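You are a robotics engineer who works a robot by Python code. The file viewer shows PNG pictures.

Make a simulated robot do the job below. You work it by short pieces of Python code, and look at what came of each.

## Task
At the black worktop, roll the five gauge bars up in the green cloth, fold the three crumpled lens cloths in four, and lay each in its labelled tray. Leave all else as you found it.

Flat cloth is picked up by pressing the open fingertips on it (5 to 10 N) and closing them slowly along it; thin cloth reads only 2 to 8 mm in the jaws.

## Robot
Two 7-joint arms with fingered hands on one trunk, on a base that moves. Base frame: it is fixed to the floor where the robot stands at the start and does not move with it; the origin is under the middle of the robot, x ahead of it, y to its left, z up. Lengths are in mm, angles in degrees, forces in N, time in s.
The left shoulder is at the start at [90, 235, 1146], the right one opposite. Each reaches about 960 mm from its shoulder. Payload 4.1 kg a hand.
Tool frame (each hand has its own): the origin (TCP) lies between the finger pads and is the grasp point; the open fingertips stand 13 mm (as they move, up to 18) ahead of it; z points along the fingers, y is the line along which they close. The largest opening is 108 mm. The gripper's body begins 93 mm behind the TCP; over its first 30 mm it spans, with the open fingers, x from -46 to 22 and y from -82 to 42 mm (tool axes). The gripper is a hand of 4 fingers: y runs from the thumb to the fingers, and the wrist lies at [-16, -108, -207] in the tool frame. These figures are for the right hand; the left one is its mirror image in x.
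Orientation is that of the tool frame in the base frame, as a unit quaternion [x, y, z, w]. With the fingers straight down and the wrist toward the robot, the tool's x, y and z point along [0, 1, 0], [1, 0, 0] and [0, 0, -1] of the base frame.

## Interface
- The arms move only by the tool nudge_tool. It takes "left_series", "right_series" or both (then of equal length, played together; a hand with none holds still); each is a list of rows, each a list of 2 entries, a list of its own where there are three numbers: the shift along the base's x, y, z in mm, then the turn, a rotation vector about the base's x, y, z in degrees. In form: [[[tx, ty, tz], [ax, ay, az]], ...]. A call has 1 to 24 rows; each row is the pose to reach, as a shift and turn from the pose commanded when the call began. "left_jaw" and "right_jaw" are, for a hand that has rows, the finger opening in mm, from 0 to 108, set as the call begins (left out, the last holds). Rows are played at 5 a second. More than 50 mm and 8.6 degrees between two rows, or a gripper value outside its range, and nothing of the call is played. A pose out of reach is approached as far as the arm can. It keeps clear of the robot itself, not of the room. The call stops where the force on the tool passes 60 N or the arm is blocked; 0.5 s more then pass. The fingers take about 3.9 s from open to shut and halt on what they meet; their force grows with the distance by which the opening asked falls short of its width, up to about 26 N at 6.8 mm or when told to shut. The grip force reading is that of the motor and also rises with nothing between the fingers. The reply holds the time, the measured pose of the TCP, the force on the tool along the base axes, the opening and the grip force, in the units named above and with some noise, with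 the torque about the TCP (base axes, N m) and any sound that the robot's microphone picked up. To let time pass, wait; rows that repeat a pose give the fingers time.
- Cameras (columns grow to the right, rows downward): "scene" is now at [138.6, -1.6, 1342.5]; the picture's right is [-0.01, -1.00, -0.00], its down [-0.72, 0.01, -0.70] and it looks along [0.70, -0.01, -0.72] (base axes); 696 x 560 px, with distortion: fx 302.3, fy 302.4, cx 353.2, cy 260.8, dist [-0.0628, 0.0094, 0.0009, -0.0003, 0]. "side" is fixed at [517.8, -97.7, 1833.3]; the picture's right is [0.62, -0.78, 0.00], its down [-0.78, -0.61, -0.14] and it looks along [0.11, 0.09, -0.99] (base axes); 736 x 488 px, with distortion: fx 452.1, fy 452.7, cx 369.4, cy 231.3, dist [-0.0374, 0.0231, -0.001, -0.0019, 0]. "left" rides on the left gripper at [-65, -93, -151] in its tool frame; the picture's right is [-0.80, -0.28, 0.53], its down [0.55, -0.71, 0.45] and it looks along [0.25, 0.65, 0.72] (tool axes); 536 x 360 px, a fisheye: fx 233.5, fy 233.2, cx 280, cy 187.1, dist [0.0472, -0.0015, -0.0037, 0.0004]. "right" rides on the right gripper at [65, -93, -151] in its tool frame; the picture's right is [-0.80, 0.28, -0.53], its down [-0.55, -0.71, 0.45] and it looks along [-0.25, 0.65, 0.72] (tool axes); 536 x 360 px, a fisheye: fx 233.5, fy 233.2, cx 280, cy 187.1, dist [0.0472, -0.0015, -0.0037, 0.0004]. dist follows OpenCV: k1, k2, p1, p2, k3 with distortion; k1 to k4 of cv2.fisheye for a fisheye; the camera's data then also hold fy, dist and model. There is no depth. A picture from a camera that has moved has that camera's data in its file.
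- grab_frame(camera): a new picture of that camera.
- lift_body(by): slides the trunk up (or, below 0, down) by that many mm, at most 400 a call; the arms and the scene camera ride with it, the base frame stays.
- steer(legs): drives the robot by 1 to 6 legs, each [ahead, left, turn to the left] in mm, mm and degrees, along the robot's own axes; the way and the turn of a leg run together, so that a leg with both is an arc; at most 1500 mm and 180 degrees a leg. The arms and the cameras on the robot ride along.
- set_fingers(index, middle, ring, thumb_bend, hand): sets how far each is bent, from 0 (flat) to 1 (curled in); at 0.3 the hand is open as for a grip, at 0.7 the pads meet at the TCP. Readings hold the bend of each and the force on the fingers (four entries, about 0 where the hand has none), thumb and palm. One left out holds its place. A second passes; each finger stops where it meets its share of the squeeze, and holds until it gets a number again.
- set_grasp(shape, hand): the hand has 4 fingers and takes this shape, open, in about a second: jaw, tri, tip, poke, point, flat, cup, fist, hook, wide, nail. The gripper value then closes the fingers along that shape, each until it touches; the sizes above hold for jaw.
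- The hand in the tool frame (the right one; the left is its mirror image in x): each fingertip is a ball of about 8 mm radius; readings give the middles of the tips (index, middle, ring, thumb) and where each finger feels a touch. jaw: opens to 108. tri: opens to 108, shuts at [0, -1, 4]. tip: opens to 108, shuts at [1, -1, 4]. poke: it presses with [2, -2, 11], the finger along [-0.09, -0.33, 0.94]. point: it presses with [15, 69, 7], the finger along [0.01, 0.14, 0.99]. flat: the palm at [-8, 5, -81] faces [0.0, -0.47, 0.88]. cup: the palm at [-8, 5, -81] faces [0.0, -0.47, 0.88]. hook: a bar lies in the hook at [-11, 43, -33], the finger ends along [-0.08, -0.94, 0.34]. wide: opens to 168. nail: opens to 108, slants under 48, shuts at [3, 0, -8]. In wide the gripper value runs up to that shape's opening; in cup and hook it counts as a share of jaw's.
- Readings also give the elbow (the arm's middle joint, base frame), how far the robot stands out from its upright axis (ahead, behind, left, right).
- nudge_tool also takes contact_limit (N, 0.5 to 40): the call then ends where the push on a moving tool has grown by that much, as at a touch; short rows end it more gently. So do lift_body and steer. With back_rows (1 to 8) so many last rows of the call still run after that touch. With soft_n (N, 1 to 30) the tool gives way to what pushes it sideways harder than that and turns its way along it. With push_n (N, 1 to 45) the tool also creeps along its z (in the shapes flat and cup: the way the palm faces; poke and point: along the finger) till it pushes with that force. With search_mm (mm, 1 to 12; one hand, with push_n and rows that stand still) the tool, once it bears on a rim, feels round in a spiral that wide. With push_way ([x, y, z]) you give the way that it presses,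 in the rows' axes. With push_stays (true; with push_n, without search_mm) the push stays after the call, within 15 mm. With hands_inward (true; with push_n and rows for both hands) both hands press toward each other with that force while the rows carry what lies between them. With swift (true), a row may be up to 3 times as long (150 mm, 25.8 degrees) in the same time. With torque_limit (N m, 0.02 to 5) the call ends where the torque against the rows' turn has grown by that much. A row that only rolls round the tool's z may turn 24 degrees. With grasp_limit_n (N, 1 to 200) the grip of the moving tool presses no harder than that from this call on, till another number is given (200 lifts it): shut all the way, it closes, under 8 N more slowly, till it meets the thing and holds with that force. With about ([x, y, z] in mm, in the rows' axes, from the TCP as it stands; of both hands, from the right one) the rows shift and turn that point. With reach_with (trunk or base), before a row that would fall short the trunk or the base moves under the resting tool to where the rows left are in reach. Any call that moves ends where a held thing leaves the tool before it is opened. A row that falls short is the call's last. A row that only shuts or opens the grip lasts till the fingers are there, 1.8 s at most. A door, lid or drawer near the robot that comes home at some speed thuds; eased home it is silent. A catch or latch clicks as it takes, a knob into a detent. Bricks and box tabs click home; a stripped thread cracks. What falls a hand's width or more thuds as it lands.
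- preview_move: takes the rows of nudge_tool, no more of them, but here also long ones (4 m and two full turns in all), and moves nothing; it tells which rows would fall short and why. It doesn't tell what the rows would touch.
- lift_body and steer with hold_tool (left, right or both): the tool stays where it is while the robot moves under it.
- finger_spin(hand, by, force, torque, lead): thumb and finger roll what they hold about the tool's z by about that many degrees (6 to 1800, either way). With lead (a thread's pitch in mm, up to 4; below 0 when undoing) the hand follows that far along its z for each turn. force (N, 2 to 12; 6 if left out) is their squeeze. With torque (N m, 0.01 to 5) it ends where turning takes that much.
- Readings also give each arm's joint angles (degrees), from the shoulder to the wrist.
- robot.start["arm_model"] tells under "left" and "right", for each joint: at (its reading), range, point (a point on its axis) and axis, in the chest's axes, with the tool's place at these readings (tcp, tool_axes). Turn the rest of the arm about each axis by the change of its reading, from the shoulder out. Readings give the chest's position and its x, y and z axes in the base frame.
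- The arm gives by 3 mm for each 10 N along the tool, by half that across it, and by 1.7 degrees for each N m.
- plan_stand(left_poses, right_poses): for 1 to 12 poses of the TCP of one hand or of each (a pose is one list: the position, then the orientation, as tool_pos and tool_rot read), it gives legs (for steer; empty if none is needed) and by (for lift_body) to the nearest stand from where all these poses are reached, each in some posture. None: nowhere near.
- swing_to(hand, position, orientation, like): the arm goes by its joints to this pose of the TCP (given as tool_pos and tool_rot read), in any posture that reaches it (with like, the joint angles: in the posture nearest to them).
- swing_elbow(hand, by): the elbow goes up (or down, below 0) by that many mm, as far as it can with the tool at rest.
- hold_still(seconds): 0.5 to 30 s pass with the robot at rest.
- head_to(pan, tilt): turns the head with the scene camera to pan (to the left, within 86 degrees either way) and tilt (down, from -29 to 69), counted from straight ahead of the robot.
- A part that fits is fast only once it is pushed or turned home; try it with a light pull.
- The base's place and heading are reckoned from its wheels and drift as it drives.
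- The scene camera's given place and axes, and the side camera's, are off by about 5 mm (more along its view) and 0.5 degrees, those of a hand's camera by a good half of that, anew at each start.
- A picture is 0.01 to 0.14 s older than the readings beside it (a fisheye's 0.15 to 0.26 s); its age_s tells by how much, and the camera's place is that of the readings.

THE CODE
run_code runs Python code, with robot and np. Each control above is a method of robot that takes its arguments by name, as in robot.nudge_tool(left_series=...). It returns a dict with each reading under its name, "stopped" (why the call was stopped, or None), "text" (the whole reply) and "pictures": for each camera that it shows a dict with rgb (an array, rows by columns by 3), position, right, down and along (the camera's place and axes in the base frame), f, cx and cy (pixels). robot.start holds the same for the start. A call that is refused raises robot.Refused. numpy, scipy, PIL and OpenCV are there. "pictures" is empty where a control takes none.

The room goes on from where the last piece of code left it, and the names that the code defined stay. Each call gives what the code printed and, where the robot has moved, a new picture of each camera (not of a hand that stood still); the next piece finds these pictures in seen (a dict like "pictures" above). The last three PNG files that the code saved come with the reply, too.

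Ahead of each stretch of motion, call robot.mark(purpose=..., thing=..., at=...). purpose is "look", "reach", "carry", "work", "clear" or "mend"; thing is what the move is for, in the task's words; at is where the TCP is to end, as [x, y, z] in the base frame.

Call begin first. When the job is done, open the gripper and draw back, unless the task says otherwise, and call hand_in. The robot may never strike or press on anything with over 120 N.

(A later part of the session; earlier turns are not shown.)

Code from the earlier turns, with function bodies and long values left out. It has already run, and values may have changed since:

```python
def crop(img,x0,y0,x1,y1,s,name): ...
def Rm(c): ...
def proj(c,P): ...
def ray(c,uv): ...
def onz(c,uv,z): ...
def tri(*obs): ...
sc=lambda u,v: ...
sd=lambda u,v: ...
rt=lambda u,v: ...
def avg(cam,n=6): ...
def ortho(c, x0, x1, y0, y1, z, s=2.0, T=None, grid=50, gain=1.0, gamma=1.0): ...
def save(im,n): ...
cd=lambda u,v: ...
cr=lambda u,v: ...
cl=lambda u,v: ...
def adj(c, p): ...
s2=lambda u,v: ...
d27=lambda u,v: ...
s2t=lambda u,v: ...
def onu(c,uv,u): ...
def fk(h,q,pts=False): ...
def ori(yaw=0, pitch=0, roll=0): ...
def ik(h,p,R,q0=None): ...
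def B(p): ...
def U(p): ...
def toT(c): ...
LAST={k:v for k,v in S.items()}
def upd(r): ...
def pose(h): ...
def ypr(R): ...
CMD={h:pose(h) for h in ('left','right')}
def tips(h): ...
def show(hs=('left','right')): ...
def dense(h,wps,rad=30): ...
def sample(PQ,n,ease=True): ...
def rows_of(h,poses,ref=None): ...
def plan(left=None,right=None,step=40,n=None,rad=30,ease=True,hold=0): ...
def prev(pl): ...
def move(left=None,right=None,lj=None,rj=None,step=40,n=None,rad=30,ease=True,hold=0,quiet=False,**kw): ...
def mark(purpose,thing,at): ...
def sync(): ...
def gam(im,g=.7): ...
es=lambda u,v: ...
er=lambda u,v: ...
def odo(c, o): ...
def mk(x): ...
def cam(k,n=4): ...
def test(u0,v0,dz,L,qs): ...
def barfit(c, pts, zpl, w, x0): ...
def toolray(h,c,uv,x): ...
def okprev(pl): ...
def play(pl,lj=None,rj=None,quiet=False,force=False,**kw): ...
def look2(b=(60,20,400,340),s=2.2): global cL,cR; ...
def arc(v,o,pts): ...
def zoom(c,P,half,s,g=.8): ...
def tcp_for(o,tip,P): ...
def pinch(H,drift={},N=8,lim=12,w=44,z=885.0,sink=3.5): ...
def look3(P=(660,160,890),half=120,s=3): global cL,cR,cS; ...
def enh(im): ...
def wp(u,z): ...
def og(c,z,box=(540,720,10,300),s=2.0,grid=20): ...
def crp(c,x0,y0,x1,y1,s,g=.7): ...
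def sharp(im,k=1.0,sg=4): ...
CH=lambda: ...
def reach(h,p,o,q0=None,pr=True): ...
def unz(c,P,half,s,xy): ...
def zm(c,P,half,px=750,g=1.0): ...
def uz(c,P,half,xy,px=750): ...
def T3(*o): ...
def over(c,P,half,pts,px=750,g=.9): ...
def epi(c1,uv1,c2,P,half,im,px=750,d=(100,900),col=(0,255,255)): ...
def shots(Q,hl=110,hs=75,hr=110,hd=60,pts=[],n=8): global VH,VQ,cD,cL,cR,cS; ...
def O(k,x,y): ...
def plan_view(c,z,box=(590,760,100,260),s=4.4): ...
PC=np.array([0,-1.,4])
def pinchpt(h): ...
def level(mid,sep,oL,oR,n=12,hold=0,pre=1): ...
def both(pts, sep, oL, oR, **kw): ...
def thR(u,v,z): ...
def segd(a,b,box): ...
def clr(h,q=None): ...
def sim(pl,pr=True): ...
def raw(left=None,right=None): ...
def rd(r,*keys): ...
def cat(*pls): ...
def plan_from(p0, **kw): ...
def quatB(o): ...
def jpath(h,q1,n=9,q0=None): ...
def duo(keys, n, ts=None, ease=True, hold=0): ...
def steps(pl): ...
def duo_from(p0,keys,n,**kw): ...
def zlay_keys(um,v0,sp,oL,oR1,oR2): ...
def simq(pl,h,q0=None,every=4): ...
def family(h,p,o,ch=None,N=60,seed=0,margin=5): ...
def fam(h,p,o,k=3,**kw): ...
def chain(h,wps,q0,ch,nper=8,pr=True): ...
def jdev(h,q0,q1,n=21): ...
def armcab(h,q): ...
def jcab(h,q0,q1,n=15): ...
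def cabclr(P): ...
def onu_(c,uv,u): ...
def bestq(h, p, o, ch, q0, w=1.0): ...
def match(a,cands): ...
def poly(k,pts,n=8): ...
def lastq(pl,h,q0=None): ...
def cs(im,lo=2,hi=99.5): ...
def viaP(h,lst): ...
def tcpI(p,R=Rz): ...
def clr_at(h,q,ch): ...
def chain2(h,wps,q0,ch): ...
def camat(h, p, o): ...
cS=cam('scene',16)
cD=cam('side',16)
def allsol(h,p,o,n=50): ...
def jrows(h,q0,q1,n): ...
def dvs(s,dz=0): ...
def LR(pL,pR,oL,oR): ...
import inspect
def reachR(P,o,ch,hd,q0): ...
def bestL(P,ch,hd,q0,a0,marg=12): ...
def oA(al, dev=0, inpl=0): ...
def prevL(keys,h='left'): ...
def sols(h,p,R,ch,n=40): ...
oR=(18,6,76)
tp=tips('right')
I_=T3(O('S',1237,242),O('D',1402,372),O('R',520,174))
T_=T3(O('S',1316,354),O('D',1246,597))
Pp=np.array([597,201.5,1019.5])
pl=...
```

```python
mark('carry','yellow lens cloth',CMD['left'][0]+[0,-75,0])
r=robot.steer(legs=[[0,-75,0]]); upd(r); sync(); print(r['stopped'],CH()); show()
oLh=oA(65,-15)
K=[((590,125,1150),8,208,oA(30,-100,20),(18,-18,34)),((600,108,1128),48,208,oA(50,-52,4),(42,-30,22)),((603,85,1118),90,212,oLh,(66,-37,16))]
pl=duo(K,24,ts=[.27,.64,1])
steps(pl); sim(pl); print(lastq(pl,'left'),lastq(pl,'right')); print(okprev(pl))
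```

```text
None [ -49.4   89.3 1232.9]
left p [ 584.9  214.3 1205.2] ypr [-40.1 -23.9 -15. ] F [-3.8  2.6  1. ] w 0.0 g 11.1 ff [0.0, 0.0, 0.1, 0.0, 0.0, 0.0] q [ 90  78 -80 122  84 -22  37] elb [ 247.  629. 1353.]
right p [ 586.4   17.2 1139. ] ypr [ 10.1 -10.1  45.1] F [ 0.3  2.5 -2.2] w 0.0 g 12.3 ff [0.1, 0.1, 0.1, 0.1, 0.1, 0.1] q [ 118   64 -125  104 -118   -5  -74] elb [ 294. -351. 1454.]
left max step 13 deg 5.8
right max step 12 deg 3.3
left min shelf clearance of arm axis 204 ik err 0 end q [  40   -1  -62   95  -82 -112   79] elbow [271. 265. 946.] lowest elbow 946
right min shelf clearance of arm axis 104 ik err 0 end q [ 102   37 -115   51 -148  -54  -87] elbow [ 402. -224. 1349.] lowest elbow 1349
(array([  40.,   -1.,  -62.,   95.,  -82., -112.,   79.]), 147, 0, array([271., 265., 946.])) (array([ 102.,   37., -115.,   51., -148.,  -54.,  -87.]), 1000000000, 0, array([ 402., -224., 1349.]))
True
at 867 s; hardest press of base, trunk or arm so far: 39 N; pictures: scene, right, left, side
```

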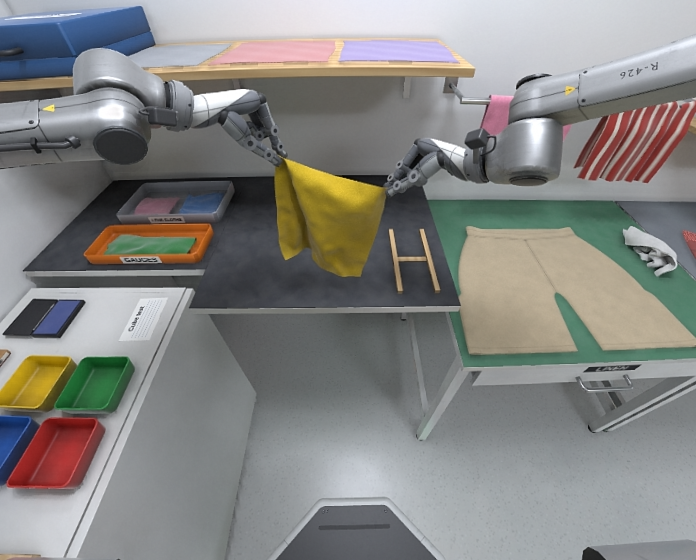

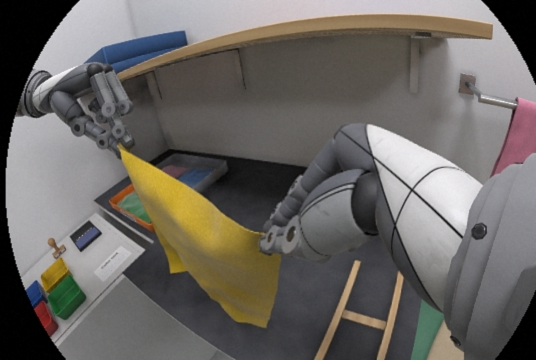

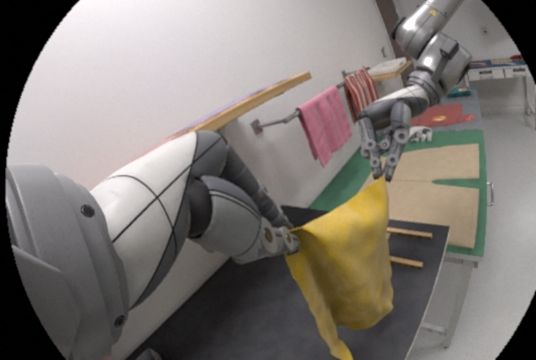

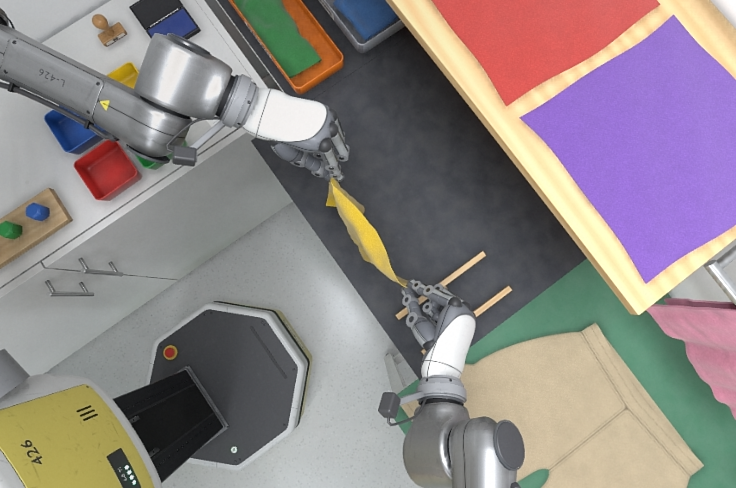

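```python
mark('work','yellow lens cloth',pl['left'][-1][0])
r=play(pl)
print(clr('right'),armcab('left',LAST['left_joint angles']))
shots((603,100,1010),hl=170,hs=100,hr=170,hd=90,n=6)
```

```text
left joints allow a turn about the tool's z of: [270.0, -20.0]|right joints allow a turn about the tool's z of: [70.0, -30.0]|hardest press of base, trunk or arm so far: 39 N
left p [ 494.5   84.8 1119. ] ypr [ 75.4 -65.2 -45.4] F [-1.   1.3  2.3] w 0.0 g 11.7 ff [0.0, 0.0, 0.0, 0.0, 0.0, 0.1] q [  39   -2  -62   95  -83 -110   79] elb [263. 265. 941.]
right p [ 709.4   83.9 1121.3] ypr [ 65.8 -36.8  16. ] F [-0.4  1.2 -1.1] w 0.0 g 12.7 ff [0.0, 0.0, 0.1, 0.1, 0.0, 0.1] q [ 103   39 -117   54 -146  -52  -88] elb [ 400. -225. 1359.]
(np.float64(105.48154798765175), array([ 397.6, -230.1, 1360.7])) 244.90270273983748
at 874 s; hardest press of base, trunk or arm so far: 39 N; pictures: scene, right, left, side, a.png, b.png
```

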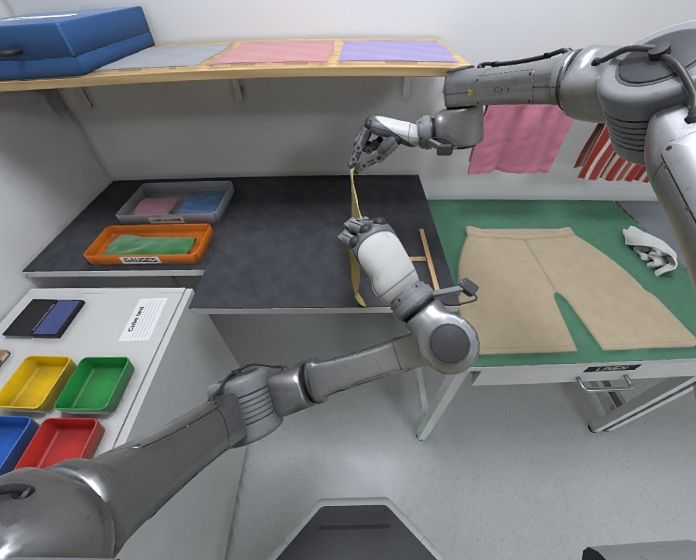

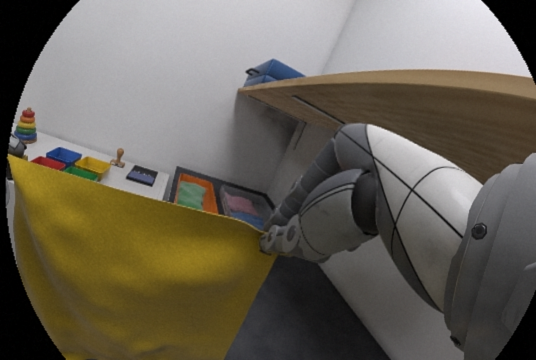

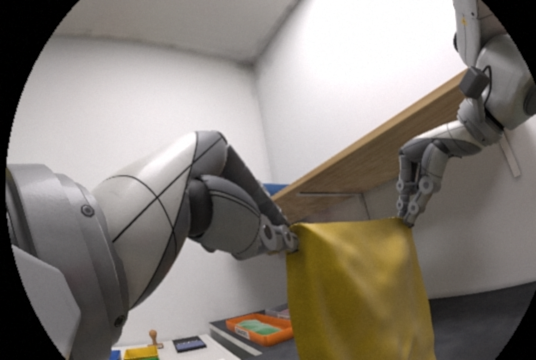

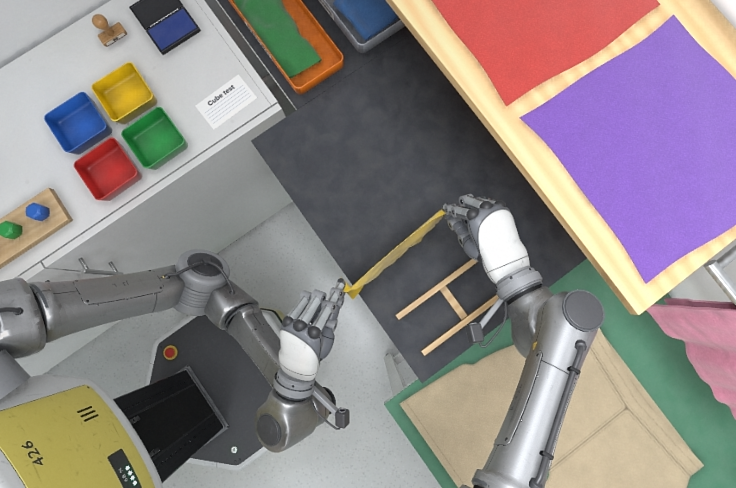

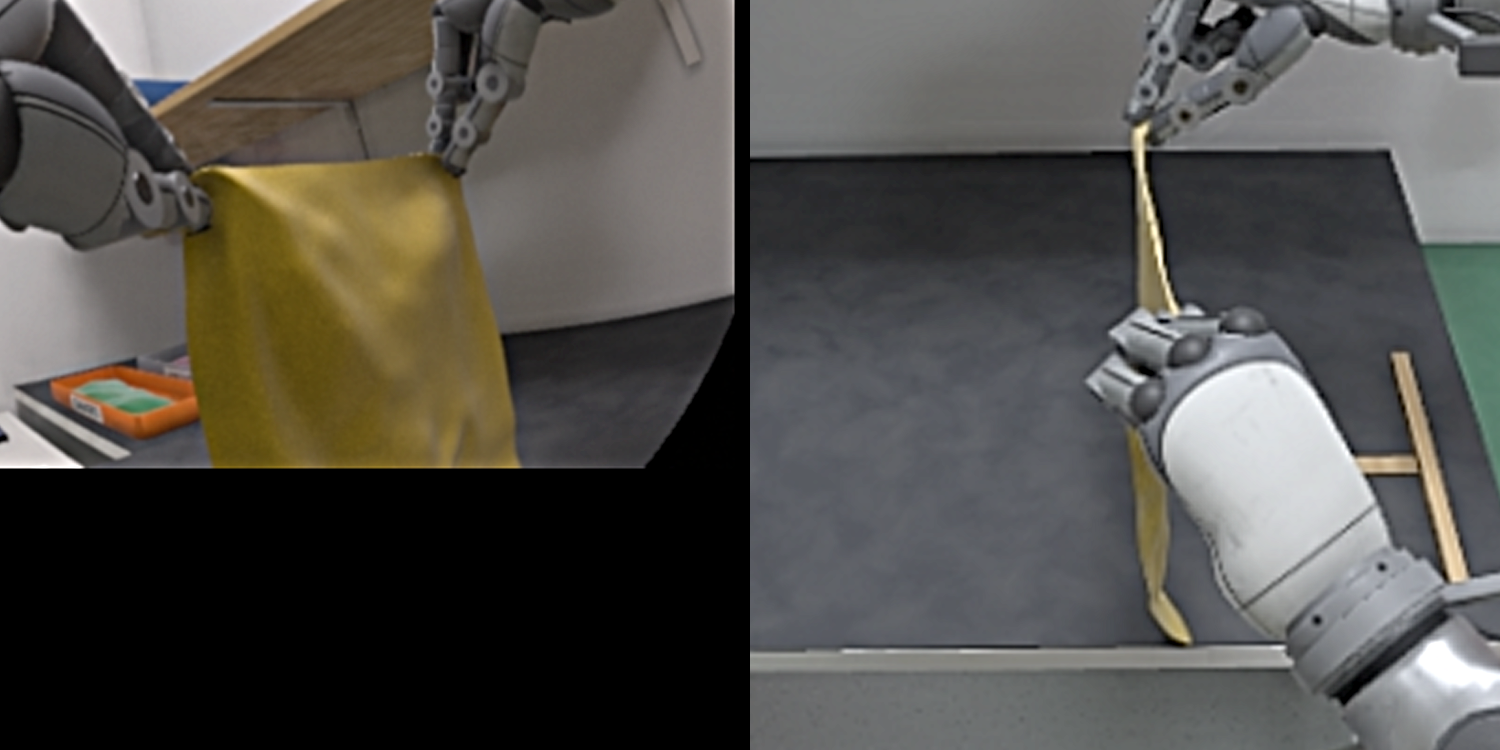

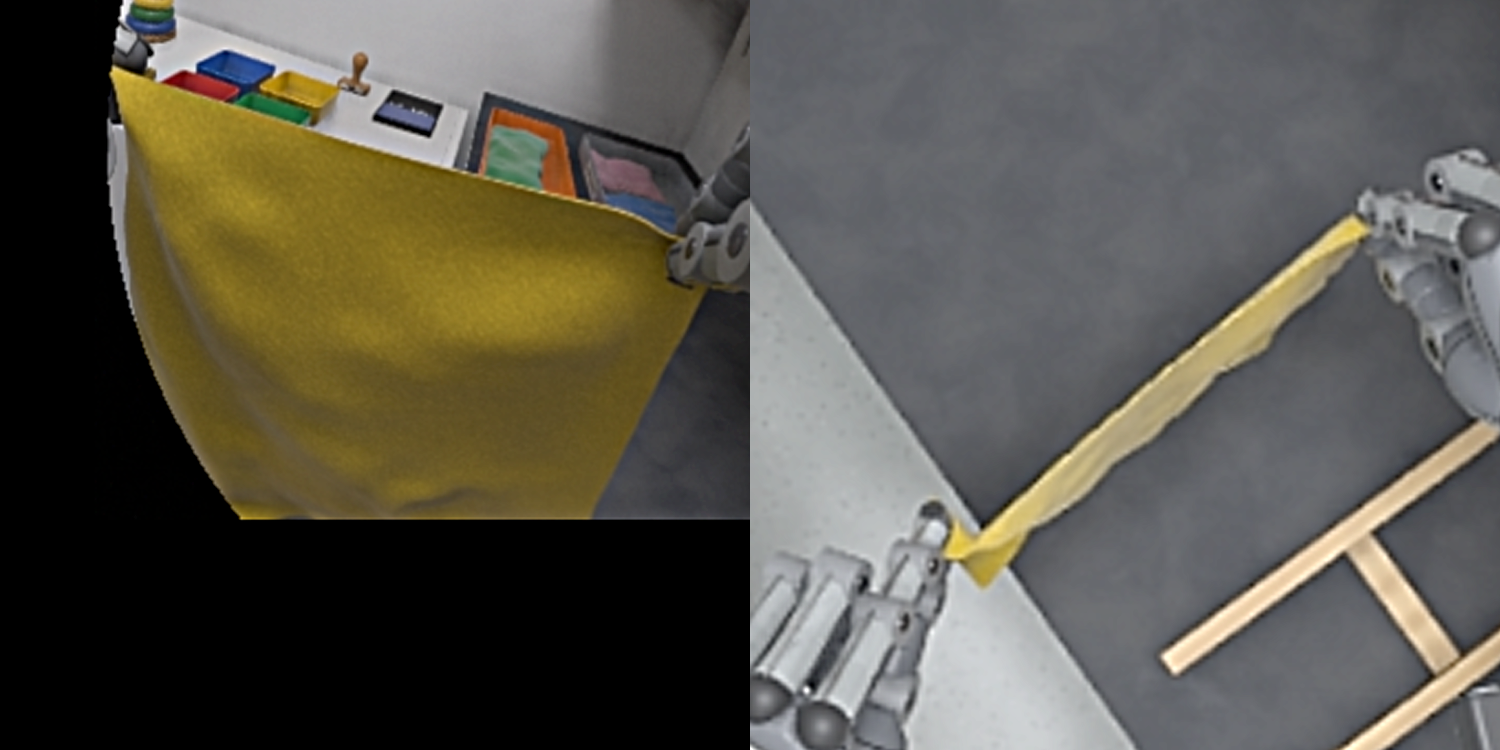

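```python
N_=T3(O('S',1190,643),O('D',985,588))
def onplane(o,ax,val):
    c,xy=o
    a=tri_ray(c,xy) if 'tri_ray' in globals() else None
    return a
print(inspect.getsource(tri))
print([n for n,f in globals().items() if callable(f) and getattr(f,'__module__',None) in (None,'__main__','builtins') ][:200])
save(np.hstack([over(cD,(700,85,900),30,[],g=1.0),over(cD,(510,85,950),30,[],g=1.0)]),'a.png')
```

```text
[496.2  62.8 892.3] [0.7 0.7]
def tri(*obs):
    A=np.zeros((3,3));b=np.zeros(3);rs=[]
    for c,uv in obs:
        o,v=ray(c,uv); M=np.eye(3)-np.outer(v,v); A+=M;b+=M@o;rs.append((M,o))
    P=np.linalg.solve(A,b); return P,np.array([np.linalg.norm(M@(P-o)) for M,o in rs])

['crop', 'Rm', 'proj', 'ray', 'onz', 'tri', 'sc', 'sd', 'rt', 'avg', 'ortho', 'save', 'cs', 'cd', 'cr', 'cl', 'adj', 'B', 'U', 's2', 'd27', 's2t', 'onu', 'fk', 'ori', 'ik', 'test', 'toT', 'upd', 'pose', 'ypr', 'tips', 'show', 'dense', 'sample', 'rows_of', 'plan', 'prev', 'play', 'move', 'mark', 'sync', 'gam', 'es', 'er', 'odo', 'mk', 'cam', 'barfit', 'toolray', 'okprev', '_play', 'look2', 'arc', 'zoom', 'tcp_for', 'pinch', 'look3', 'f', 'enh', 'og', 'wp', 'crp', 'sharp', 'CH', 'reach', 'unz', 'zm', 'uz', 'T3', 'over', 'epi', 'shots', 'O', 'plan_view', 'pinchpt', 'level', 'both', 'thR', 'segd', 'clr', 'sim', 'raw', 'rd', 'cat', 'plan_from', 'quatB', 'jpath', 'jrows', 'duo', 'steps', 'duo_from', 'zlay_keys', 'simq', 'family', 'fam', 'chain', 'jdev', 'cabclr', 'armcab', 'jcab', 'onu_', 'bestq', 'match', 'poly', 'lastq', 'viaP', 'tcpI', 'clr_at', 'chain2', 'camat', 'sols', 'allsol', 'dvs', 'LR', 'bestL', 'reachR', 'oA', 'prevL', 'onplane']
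at 874 s; hardest press of base, trunk or arm so far: 39 N; pictures: a.png
```

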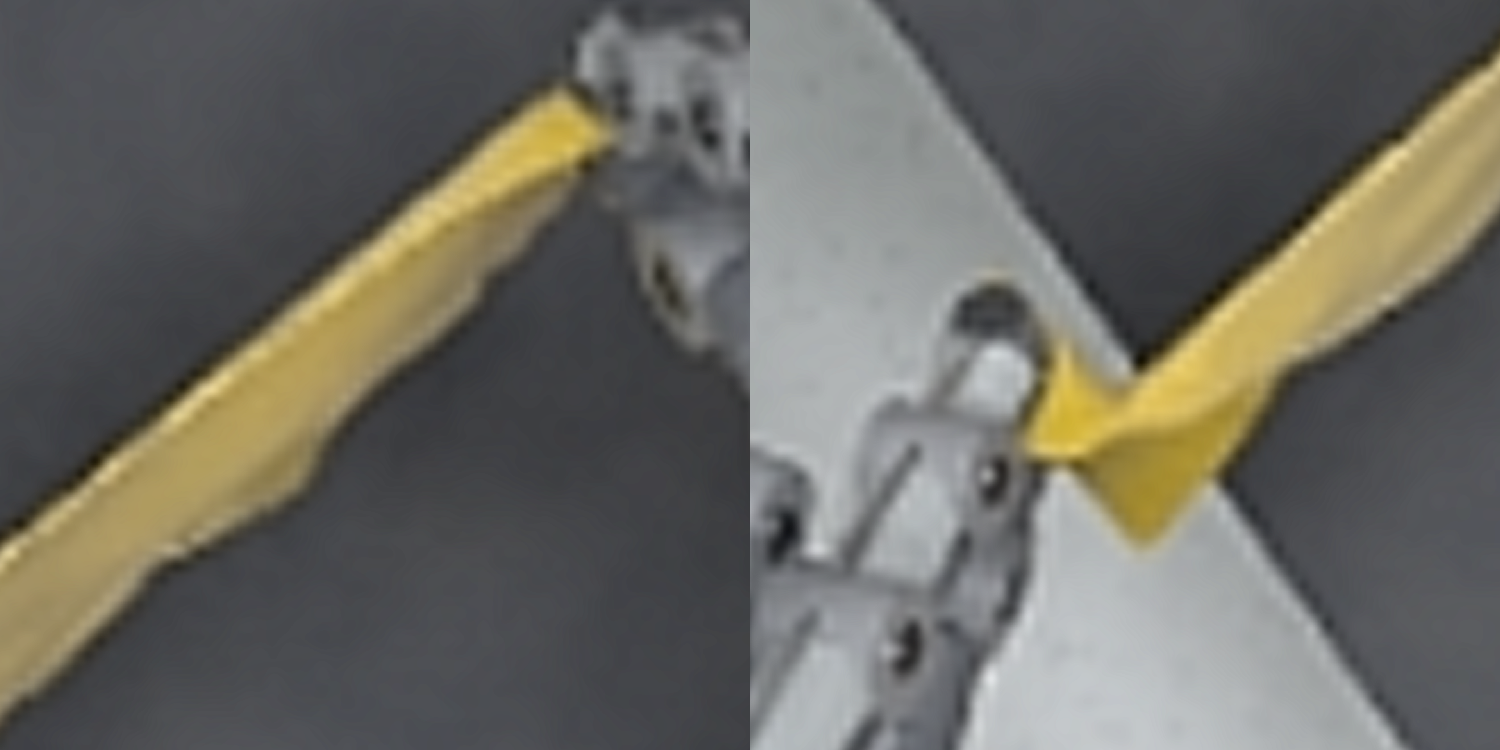

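```python
def onv(o,ax,val):
    a,d=ray(*o); return (a+d*(val-a[ax])/d[ax]).round(1)
for xy in [(462,180),(480,260),(500,340),(520,460)]: print('L far',onv(O('L',*xy),1,82))
for xy in [(705,292),(660,380),(620,455),(593,515)]: print('R far',onv(O('R',*xy),1,82))
for xy in [(183,240),(190,350),(205,430),(213,465)]: print('L near',onv(O('L',*xy),1,86))
for xy in [(985,588),(1025,535),(1080,495),(1215,375),(1270,345),(1325,280),(1345,262),(1362,238)]: print('D low',onv(O('D',*xy),2,888))
for xy in [(950,555),(1050,480),(1150,385),(1250,300),(1355,218)]: print('D top',onv(O('D',*xy),2,1122))
for xy in [(200,168),(300,166),(380,162),(425,153)]: print('L top',onv(O('L',*xy),1,78))
```

```text
L far [ 712.6   82.  1099.4]
L far [ 710.9   82.  1045.6]
L far [718.   82.  988.3]
L far [725.5  82.  893.5]
R far [ 717.    82.  1100.3]
R far [ 717.5   82.  1052. ]
R far [717.7  82.  998.2]
R far [721.3  82.  940.2]
L near [ 493.1   86.  1100.1]
L near [ 487.4   86.  1060.1]
L near [ 487.4   86.  1029.2]
L near [ 487.9   86.  1014.7]
D low [496.   62.2 888. ]
D low [527.3  71.9 888. ]
D low [561.1  72.  888. ]
D low [651.6  81.1 888. ]
D low [683.2  77.2 888. ]
D low [725.8  87.5 888. ]
D low [739.6  89.  888. ]
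D low [754.1  93.8 888. ]
D top [ 499.4   76.4 1122. ]
D top [ 546.1   77.4 1122. ]
D top [ 597.7   84.4 1122. ]
D top [ 647.9   88.4 1122. ]
D top [ 699.6   90.4 1122. ]
L top [ 501.    78.  1125.2]
L top [ 554.8   78.  1122. ]
L top [ 616.   78. 1119.]
L top [ 665.3   78.  1120.3]
at 874 s; hardest press of base, trunk or arm so far: 39 N; pictures: none, as the robot has not moved
```

```python
oRh=(66,-37,16)
K=[((601,82,1107),90,214,oA(65,-15),oRh),((600,94,1101),90,215,oA(65,-15),oRh),((600,118,1098),90,215,oA(63,-14),oRh),((600,159,1070),90,215,oA(60,-12),oRh),((600,210,1014),90,215,oA(55,-10),oRh),((600,257,962),90,215,oA(50,-10),oRh)]
pl=duo(K,20,ts=[14,32,62,113,190,262])
steps(pl); sim(pl); print(lastq(pl,'left'),lastq(pl,'right'))
mark('work','yellow lens cloth',pl['left'][-1][0])
r=play(pl)
print(clr('right'),armcab('left',LAST['left_joint angles']))
shots((603,190,890),hl=150,hs=75,hr=150,hd=90,n=6)
save(np.hstack([ortho(cS,460,760,50,320,873,s=2.7,grid=20),ortho(cD,460,760,50,320,873,s=2.7,grid=20)]),'c.png')
```

```text
left max step 16 deg 1.1
right max step 16 deg 0.0
left min shelf clearance of arm axis 327 ik err 0 end q [  18   16  -57  103  -75 -109  106] elbow [162. 401. 884.] lowest elbow 884
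right min shelf clearance of arm axis 110 ik err 0 end q [  88    9 -112   24 -149  -50  -89] elbow [ 412.  -68. 1205.] lowest elbow 1205
(array([  18.,   16.,  -57.,  103.,  -75., -109.,  106.]), 97, 0, array([162., 401., 884.])) (array([  88.,    9., -112.,   24., -149.,  -50.,  -89.]), 1000000000, 0, array([ 412.,  -68., 1205.]))
left joints allow a turn about the tool's z of: [360.0, -50.0]|right joints allow a turn about the tool's z of: [70.0, 0.0]|hardest press of base, trunk or arm so far: 39 N
left p [489.9 256.9 964.3] ypr [ 80.3 -50.1 -45.3] F [-2.3  0.2  3.3] w 0.0 g 11.7 ff [0.1, 0.1, 0.0, 0.1, 0.0, 0.0] q [  15   12  -52  103  -80 -102  104] elb [133. 383. 871.]
right p [708.7 255.9 966. ] ypr [ 65.8 -36.8  15.9] F [ 0.5  1.7 -1.8] w 0.0 g 11.9 ff [0.0, 0.0, 0.0, 0.0, 0.1, 0.0] q [  90   11 -116   28 -144  -48  -92] elb [ 416.  -75. 1218.]
(np.float64(220.4314090450523), array([ 415.2,  -78. , 1220.2])) 104.45023300122993
at 880 s; hardest press of base, trunk or arm so far: 39 N; pictures: scene, right, left, side, a.png, b.png, c.png
```

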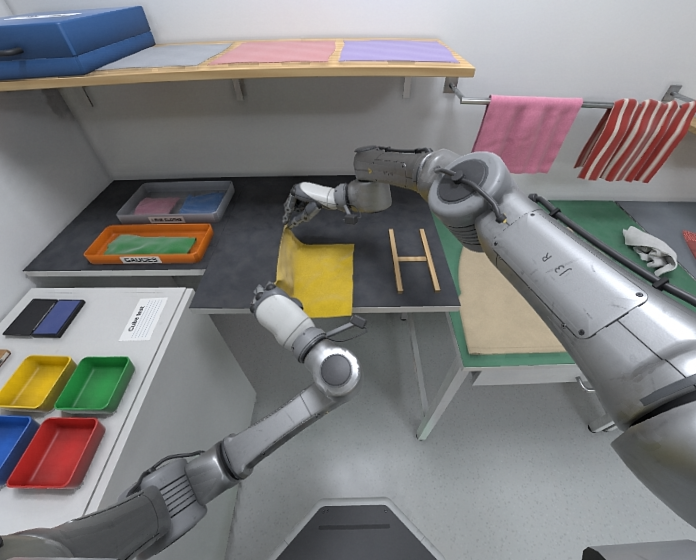

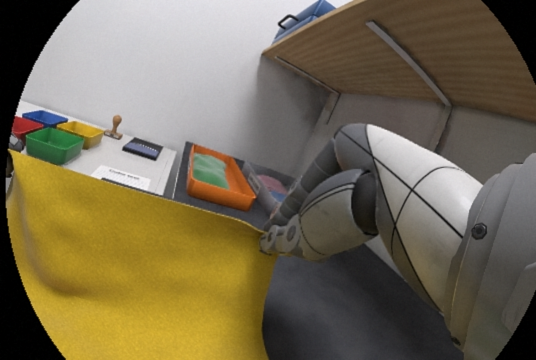

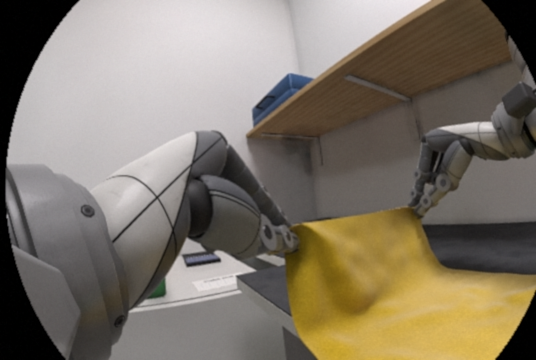

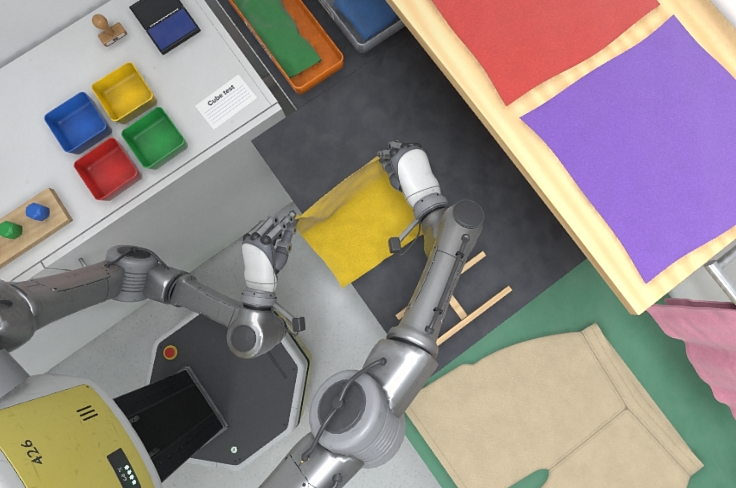

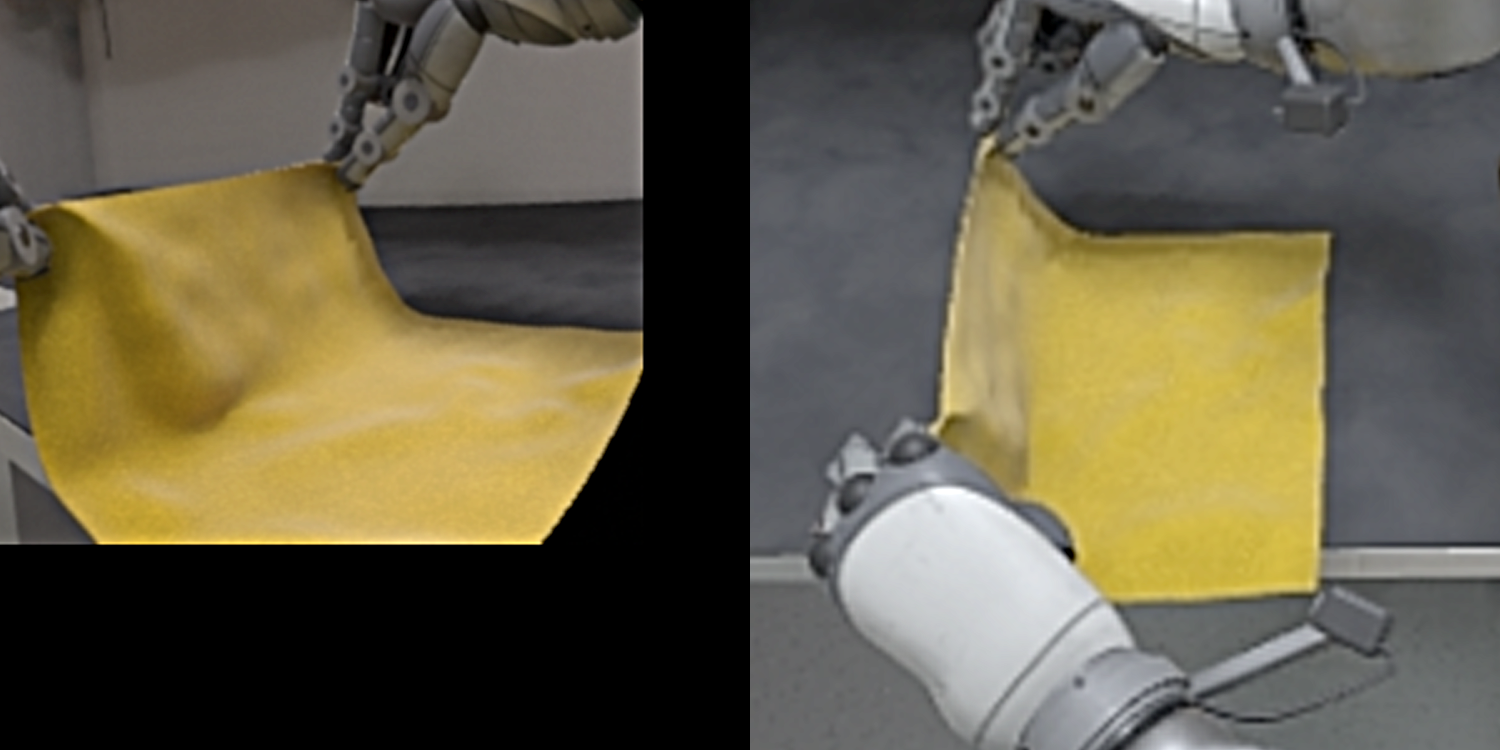

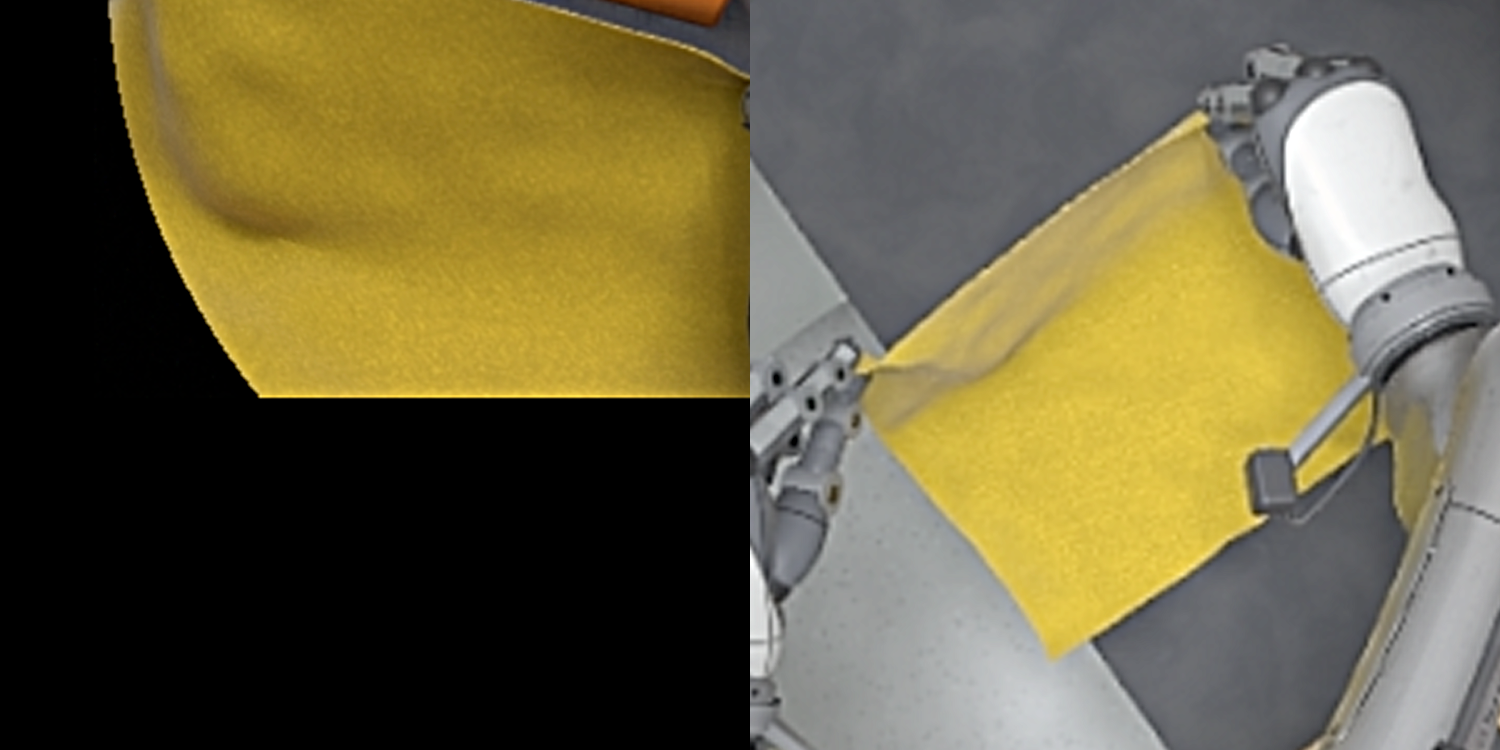

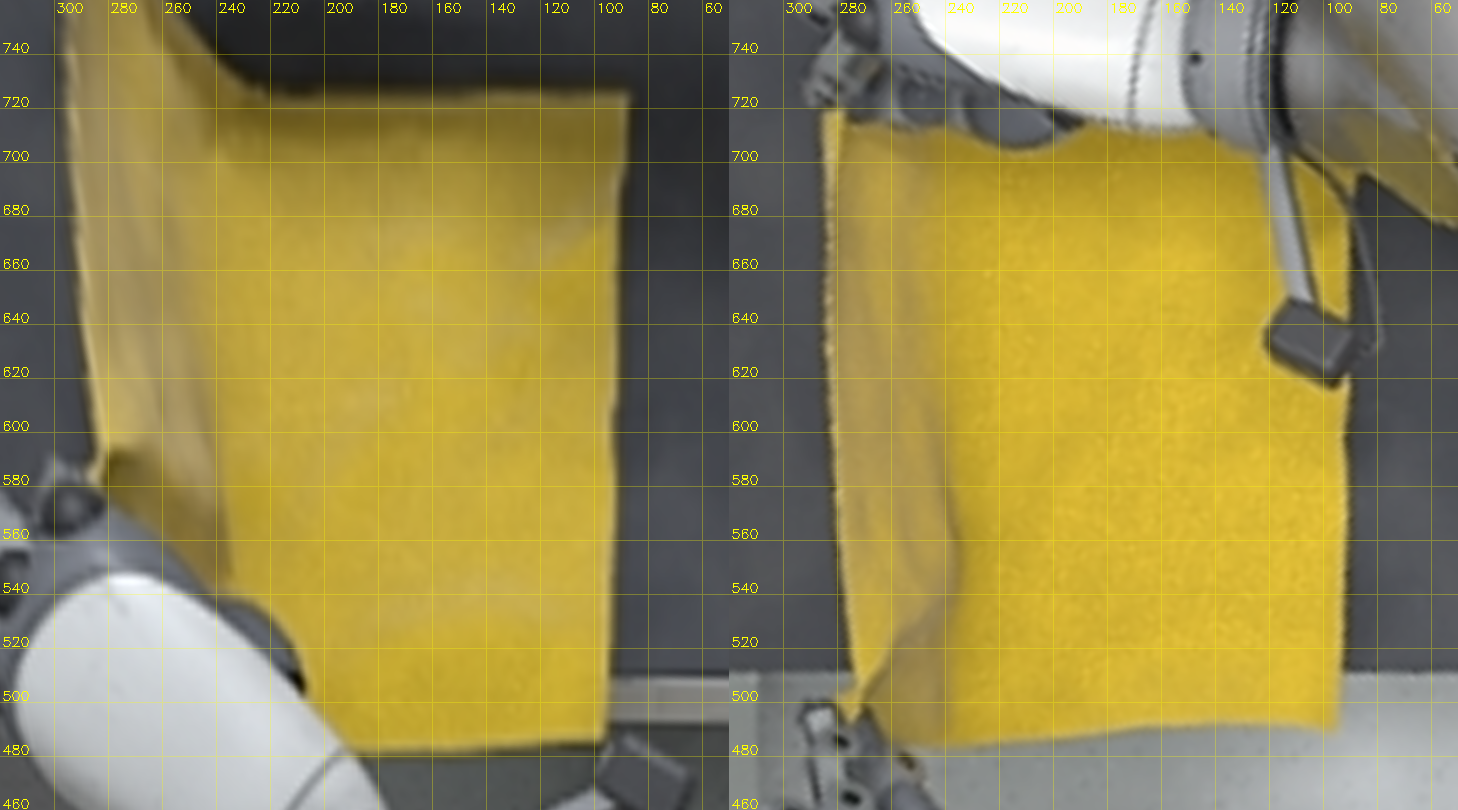

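```python
save(np.hstack([over(cS,(560,-60,885),30,[],g=1.0),over(cD,(560,-60,885),30,[],g=1.0)]),'a.png')
Q2=(560,-60,885)
R_=ori(*oRh)
for nm,p in dict(thumbtip=(0,-9,4),thumbj=(0,-30,-45),thumbbase=(-10,-70,-110),cam=(65,-93,-151),wrist=(-16,-108,-207),ring=(-45,0,-60),palm=(-51,-40,-140)).items(): print(nm,(np.array([710,98,892])+R_@(np.array(p)-PC)).round())
```

```text
thumbtip [707.  92. 887.]
thumbj [701.  45. 912.]
thumbbase [699. -28. 936.]
cam [621. -53. 970.]
wrist [ 694. -119.  986.]
ring [754.  47. 932.]
palm [748. -35. 968.]
at 880 s; hardest press of base, trunk or arm so far: 39 N; pictures: a.png
```

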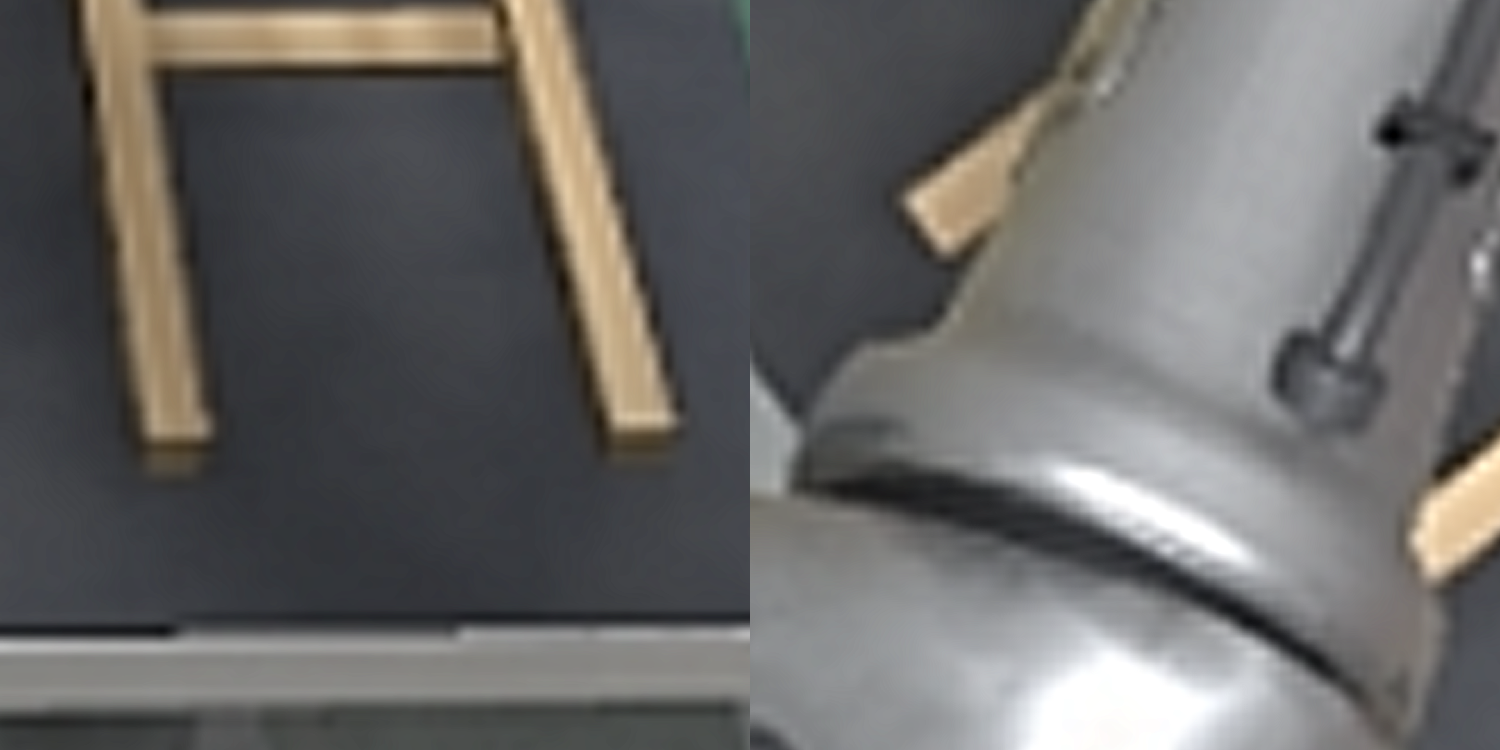

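```python
oLe=oA(52,-16)
K=[LR((493,226,968),(708,222,968),oA(50,-11),oRh),LR((493,178,960),(709,171,960),oA(52,-13),oRh),LR((493,143,932),(709,135,933),oLe,oRh),LR((493,124,908),(709,116,910),oLe,oRh),LR((493,109,890),(709,101,893),oLe,oRh)]
pl=duo(K,18,ts=[32,82,127,158,182])
steps(pl); sim(pl); print(lastq(pl,'left'),lastq(pl,'right'))
mark('work','yellow lens cloth',pl['left'][-1][0])
r=play(pl)
print(clr('right'),armcab('left',LAST['left_joint angles']))
shots((603,150,885),hl=150,hs=70,hr=150,hd=85,n=6)
save(np.hstack([ortho(cS,460,760,30,270,876,s=3,grid=20),ortho(cD,460,760,30,270,876,s=3,grid=20)]),'c.png')
```

```text
left max step 12 deg 0.8
right max step 12 deg 0.0
left min shelf clearance of arm axis 419 ik err 0 end q [  17   -2  -60   77  -83 -103  117] elbow [144. 283. 873.] lowest elbow 871
right min shelf clearance of arm axis 218 ik err 0 end q [  79   19 -116   23 -146  -62  -97] elbow [ 412. -152. 1165.] lowest elbow 1165
(array([  17.,   -2.,  -60.,   77.,  -83., -103.,  117.]), 108, 0, array([144., 283., 873.])) (array([  79.,   19., -116.,   23., -146.,  -62.,  -97.]), 1000000000, 0, array([ 412., -152., 1165.]))
left joints allow a turn about the tool's z of: [310.0, -10.0]|right joints allow a turn about the tool's z of: [80.0, 0.0]|hardest press of base, trunk or arm so far: 39 N
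left p [490.8 109.8 891.8] ypr [ 74.  -52.2 -44.8] F [-1.4 -0.4  3.3] w 0.0 g 11.7 ff [0.1, 0.0, 0.1, 0.1, 0.0, 0.0] q [  19   -1  -62   78  -82 -105  117] elb [148. 287. 874.]
right p [709.9 100.5 895.9] ypr [ 66.3 -37.   16. ] F [-0.   1.6 -1.2] w 0.0 g 12.1 ff [0.1, 0.1, 0.1, 0.1, 0.0, 0.0] q [  80   21 -116   27 -146  -60  -99] elb [ 415. -160. 1175.]
(np.float64(267.17815632239666), array([ 414. , -164.3, 1176.6])) 194.11958085391728
at 885 s; hardest press of base, trunk or arm so far: 39 N; pictures: scene, right, left, side, a.png, b.png, c.png
```

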